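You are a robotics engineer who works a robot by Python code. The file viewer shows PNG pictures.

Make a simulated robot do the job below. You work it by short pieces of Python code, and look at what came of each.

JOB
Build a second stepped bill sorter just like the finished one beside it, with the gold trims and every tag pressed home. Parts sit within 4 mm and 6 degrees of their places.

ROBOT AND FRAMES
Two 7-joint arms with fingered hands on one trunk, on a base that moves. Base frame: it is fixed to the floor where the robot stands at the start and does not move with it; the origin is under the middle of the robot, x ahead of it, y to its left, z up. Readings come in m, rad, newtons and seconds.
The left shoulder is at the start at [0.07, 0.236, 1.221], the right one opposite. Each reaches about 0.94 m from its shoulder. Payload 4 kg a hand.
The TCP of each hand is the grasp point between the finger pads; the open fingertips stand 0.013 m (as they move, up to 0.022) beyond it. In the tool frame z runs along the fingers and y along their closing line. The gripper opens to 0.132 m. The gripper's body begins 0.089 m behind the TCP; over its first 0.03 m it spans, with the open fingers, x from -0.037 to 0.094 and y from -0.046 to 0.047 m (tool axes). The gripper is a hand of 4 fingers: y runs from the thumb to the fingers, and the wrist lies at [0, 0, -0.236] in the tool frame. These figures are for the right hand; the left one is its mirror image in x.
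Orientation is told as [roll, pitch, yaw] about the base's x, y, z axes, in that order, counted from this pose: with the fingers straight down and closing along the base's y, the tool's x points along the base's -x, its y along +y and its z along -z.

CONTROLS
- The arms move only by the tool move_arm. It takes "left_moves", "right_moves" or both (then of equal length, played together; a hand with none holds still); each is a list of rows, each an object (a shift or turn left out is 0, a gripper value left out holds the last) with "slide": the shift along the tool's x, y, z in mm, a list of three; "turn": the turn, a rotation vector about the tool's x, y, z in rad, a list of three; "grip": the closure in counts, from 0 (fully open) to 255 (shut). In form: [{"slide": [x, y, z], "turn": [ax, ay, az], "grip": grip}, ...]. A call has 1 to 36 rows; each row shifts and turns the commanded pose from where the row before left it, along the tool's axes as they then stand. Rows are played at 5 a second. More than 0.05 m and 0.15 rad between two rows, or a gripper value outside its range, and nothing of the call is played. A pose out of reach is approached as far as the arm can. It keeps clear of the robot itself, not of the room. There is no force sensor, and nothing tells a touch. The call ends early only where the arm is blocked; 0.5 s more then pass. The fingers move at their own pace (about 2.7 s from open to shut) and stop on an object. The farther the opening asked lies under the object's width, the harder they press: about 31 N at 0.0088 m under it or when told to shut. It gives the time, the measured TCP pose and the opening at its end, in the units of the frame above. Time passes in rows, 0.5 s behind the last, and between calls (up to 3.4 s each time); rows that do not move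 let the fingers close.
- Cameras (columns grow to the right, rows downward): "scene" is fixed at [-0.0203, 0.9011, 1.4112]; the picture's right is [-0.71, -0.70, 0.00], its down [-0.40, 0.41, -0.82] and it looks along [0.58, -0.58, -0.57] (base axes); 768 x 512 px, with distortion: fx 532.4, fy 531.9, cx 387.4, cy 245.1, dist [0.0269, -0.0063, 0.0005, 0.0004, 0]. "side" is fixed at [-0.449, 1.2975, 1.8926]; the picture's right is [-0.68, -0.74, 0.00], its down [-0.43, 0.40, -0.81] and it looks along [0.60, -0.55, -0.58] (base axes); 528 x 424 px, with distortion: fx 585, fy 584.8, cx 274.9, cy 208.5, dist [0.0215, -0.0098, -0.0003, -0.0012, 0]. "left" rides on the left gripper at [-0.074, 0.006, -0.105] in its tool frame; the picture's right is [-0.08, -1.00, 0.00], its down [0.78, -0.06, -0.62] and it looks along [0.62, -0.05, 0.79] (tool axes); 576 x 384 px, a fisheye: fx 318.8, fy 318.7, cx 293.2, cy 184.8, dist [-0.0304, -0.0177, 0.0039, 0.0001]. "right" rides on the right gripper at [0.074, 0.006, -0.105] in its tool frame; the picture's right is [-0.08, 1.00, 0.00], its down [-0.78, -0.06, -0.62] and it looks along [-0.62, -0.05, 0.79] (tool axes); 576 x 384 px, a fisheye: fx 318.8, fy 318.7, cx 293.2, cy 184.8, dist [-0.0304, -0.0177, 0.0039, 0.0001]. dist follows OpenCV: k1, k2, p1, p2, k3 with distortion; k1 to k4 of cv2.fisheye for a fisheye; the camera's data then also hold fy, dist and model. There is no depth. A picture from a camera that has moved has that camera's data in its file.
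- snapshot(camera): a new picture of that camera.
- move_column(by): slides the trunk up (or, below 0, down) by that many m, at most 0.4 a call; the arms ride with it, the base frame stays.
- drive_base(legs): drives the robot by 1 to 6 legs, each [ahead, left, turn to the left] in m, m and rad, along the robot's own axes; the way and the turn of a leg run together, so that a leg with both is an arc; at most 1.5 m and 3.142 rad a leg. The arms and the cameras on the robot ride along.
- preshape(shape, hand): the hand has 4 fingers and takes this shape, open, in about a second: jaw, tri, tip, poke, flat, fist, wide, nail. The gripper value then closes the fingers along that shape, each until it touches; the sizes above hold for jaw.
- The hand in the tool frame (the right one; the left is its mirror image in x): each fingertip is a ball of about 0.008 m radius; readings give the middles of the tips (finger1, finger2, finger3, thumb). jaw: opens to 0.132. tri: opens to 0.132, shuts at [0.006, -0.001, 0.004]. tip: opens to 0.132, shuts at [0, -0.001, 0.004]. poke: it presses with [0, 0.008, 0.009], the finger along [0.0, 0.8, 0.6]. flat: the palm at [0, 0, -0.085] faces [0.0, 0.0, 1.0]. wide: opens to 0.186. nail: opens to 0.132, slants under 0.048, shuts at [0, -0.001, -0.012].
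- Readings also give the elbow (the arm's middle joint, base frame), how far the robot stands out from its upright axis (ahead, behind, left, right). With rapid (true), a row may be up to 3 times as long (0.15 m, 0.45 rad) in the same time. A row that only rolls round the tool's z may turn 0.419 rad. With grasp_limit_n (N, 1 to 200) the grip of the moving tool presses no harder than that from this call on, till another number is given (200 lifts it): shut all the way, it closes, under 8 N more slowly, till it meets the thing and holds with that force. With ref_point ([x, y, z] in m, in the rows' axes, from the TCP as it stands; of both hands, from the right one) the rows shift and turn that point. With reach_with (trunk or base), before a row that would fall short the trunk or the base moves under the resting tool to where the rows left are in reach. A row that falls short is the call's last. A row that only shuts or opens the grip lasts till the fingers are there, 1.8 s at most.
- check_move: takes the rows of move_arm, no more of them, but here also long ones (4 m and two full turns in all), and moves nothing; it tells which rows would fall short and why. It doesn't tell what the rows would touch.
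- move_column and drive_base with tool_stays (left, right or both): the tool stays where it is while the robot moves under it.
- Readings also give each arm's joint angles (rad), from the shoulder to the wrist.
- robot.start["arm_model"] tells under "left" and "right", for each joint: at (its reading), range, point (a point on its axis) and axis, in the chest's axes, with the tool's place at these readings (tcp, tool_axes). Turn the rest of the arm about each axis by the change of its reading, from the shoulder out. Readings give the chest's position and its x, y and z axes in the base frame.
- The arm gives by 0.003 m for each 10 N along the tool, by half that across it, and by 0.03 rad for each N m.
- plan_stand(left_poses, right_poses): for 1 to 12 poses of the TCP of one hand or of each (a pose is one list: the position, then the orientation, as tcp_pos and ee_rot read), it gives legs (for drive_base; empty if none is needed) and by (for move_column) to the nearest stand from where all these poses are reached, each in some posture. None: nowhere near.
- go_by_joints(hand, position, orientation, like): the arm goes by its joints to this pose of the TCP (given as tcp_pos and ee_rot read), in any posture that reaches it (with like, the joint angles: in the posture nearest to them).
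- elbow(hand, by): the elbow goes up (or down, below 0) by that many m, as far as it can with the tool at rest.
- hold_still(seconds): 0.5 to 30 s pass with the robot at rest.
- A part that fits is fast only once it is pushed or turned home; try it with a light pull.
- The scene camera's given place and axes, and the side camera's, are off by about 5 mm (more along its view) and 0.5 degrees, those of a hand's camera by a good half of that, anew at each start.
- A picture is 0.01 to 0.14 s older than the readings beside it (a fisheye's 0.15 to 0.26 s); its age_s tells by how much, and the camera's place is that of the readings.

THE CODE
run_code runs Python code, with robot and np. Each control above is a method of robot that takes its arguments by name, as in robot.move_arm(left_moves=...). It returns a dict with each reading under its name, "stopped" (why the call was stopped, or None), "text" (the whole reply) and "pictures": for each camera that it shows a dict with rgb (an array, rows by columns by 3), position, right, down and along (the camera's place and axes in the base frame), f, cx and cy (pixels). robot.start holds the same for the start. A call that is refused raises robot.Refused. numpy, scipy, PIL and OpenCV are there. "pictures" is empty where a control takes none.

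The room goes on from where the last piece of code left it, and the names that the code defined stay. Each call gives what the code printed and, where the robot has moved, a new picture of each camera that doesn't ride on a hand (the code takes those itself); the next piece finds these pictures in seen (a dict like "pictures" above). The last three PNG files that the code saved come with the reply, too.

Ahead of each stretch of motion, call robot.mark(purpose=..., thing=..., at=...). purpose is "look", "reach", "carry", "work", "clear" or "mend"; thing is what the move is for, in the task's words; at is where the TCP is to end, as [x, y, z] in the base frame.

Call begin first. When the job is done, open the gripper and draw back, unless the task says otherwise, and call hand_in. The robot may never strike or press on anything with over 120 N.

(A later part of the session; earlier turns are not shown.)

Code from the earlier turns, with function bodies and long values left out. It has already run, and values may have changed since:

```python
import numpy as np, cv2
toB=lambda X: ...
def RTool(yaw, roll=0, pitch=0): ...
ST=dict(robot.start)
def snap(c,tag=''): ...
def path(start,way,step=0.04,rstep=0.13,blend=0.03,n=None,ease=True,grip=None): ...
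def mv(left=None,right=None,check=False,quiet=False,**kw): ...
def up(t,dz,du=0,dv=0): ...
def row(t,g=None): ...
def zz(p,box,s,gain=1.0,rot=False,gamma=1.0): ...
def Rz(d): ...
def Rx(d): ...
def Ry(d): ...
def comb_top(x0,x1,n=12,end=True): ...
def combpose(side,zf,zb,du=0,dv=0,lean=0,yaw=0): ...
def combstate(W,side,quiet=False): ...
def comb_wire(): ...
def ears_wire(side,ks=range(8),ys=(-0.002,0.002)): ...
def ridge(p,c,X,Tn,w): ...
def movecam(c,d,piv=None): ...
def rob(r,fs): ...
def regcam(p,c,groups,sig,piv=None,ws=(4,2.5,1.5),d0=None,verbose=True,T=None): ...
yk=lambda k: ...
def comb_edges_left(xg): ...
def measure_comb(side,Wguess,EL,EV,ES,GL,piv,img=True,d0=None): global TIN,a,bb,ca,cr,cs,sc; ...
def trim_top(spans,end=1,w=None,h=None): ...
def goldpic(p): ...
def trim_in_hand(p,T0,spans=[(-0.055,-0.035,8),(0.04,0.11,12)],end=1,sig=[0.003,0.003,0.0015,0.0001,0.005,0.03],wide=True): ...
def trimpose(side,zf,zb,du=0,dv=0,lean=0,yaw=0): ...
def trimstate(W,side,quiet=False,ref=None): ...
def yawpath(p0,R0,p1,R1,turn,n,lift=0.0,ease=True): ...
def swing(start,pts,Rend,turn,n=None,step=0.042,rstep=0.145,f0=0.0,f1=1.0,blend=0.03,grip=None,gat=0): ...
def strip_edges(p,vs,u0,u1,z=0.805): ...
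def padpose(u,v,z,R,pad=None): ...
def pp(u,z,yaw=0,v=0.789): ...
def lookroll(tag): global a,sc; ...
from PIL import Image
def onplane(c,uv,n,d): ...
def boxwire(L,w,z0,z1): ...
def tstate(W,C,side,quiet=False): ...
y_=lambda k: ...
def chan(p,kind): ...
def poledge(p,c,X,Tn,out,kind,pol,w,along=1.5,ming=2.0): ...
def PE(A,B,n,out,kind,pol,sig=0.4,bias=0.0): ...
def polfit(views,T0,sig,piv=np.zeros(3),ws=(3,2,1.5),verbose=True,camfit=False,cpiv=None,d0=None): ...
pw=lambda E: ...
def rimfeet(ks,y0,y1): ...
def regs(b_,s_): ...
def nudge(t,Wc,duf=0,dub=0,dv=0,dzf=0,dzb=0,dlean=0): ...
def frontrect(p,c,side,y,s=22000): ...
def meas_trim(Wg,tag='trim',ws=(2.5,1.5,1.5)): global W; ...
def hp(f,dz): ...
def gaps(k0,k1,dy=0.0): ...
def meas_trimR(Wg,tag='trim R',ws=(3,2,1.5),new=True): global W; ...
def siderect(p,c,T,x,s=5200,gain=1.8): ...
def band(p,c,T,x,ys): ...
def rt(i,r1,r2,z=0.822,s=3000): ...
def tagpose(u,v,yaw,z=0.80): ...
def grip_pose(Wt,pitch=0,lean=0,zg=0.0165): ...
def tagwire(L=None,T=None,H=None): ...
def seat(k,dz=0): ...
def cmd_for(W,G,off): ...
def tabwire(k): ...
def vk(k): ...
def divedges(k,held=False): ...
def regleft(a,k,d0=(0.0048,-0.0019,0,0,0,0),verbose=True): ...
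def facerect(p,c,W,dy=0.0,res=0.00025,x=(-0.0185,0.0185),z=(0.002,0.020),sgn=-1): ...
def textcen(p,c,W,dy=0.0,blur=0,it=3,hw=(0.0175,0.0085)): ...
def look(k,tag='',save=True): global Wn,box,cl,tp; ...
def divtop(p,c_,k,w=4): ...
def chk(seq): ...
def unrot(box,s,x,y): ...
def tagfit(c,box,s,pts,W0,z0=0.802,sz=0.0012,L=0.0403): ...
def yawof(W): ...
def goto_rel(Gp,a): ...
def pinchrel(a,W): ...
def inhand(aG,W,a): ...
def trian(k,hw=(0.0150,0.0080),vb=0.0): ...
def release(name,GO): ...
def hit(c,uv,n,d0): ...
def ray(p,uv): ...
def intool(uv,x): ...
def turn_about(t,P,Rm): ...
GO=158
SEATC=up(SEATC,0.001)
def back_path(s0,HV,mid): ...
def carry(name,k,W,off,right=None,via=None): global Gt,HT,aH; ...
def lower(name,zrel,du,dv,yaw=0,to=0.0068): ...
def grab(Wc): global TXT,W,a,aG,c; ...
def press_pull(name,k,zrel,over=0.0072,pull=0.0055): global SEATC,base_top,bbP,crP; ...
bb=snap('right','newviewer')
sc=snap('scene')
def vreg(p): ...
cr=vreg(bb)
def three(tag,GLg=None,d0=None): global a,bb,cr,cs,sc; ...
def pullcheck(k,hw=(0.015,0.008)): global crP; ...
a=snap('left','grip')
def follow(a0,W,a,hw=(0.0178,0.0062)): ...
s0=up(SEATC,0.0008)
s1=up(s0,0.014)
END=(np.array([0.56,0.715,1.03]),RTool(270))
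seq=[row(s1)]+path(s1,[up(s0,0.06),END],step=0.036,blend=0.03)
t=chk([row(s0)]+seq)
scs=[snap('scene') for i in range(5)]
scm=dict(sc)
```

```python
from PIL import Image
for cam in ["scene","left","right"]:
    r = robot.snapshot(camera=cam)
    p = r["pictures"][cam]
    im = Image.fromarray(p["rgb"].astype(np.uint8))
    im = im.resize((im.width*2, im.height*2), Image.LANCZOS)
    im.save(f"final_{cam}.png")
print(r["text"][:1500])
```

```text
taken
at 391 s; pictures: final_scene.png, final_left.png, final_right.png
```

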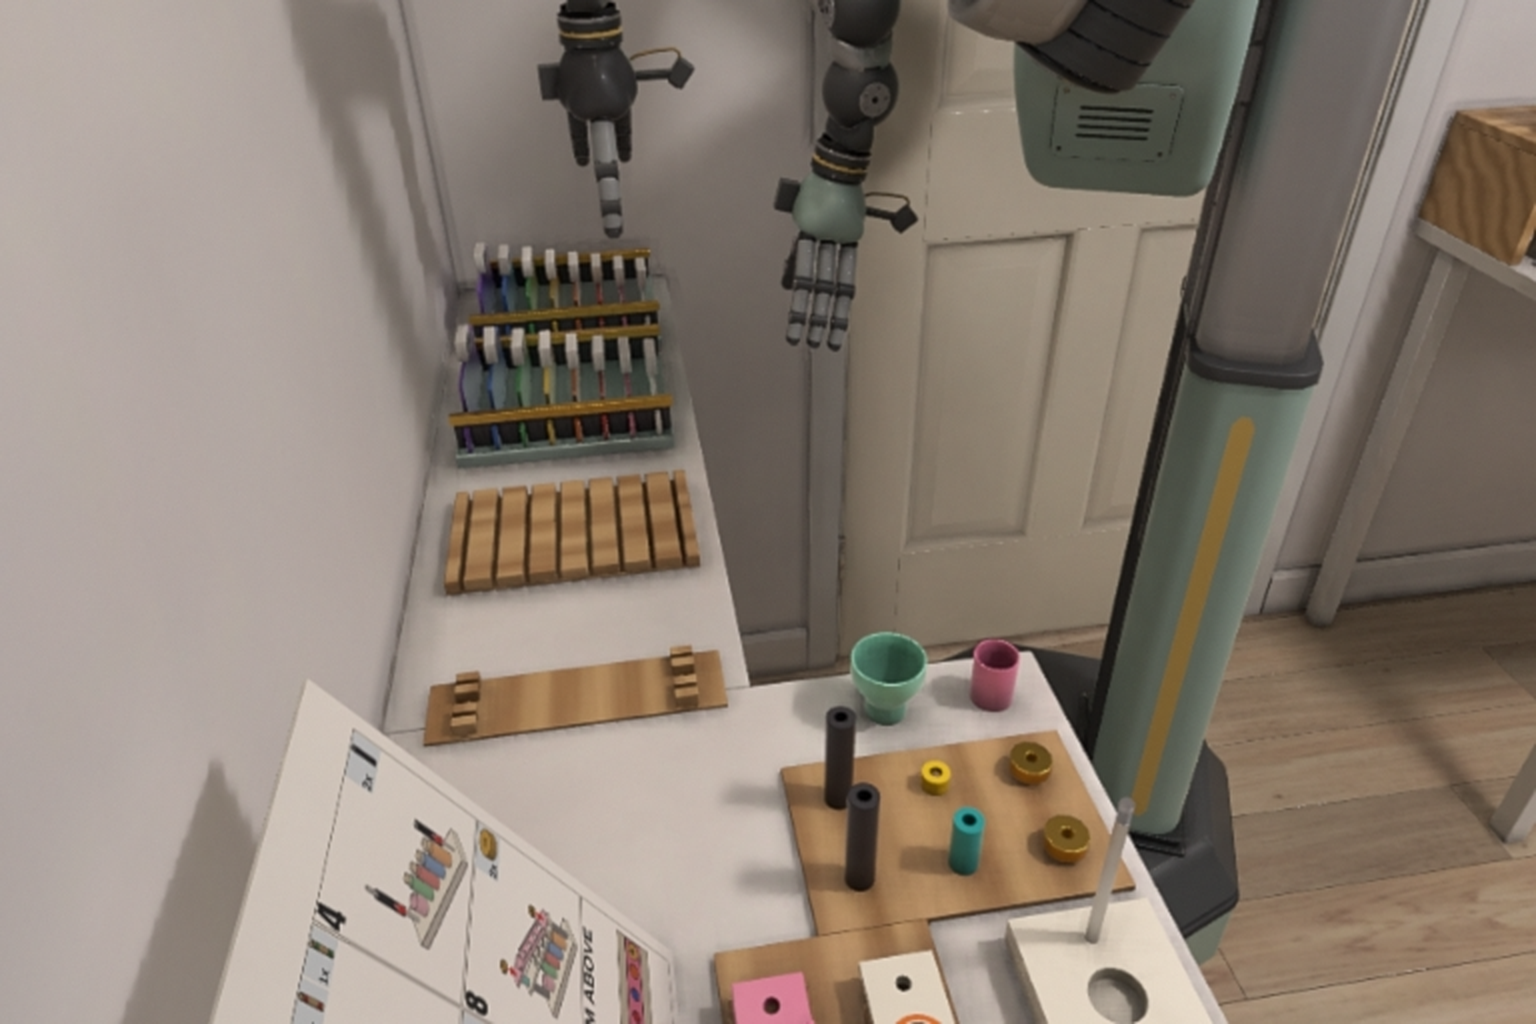

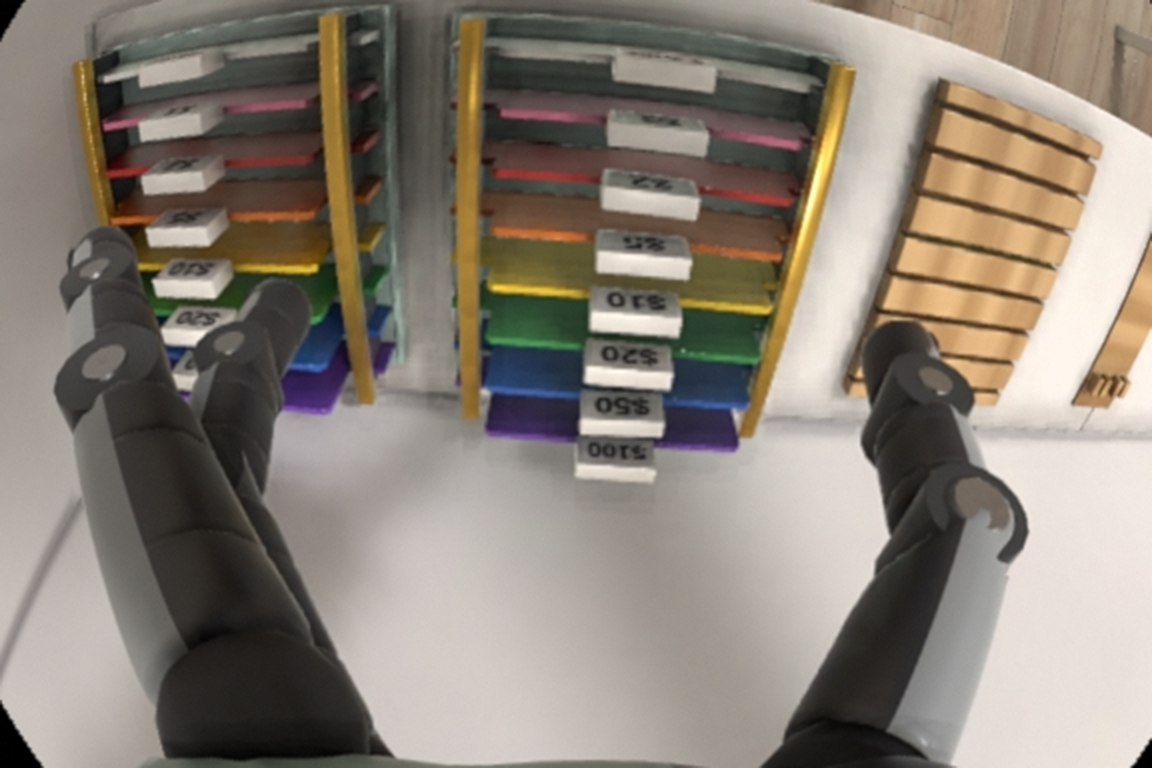

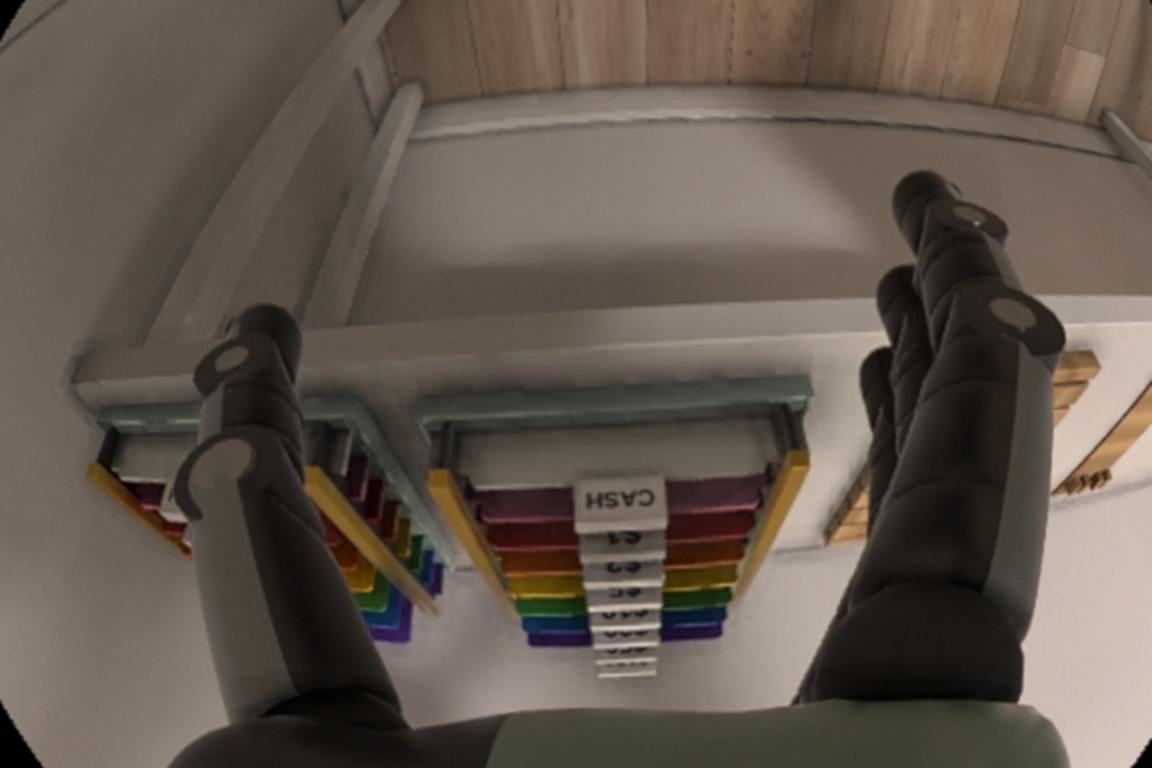

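Request:
hand_in()

```text
Handed in.
```

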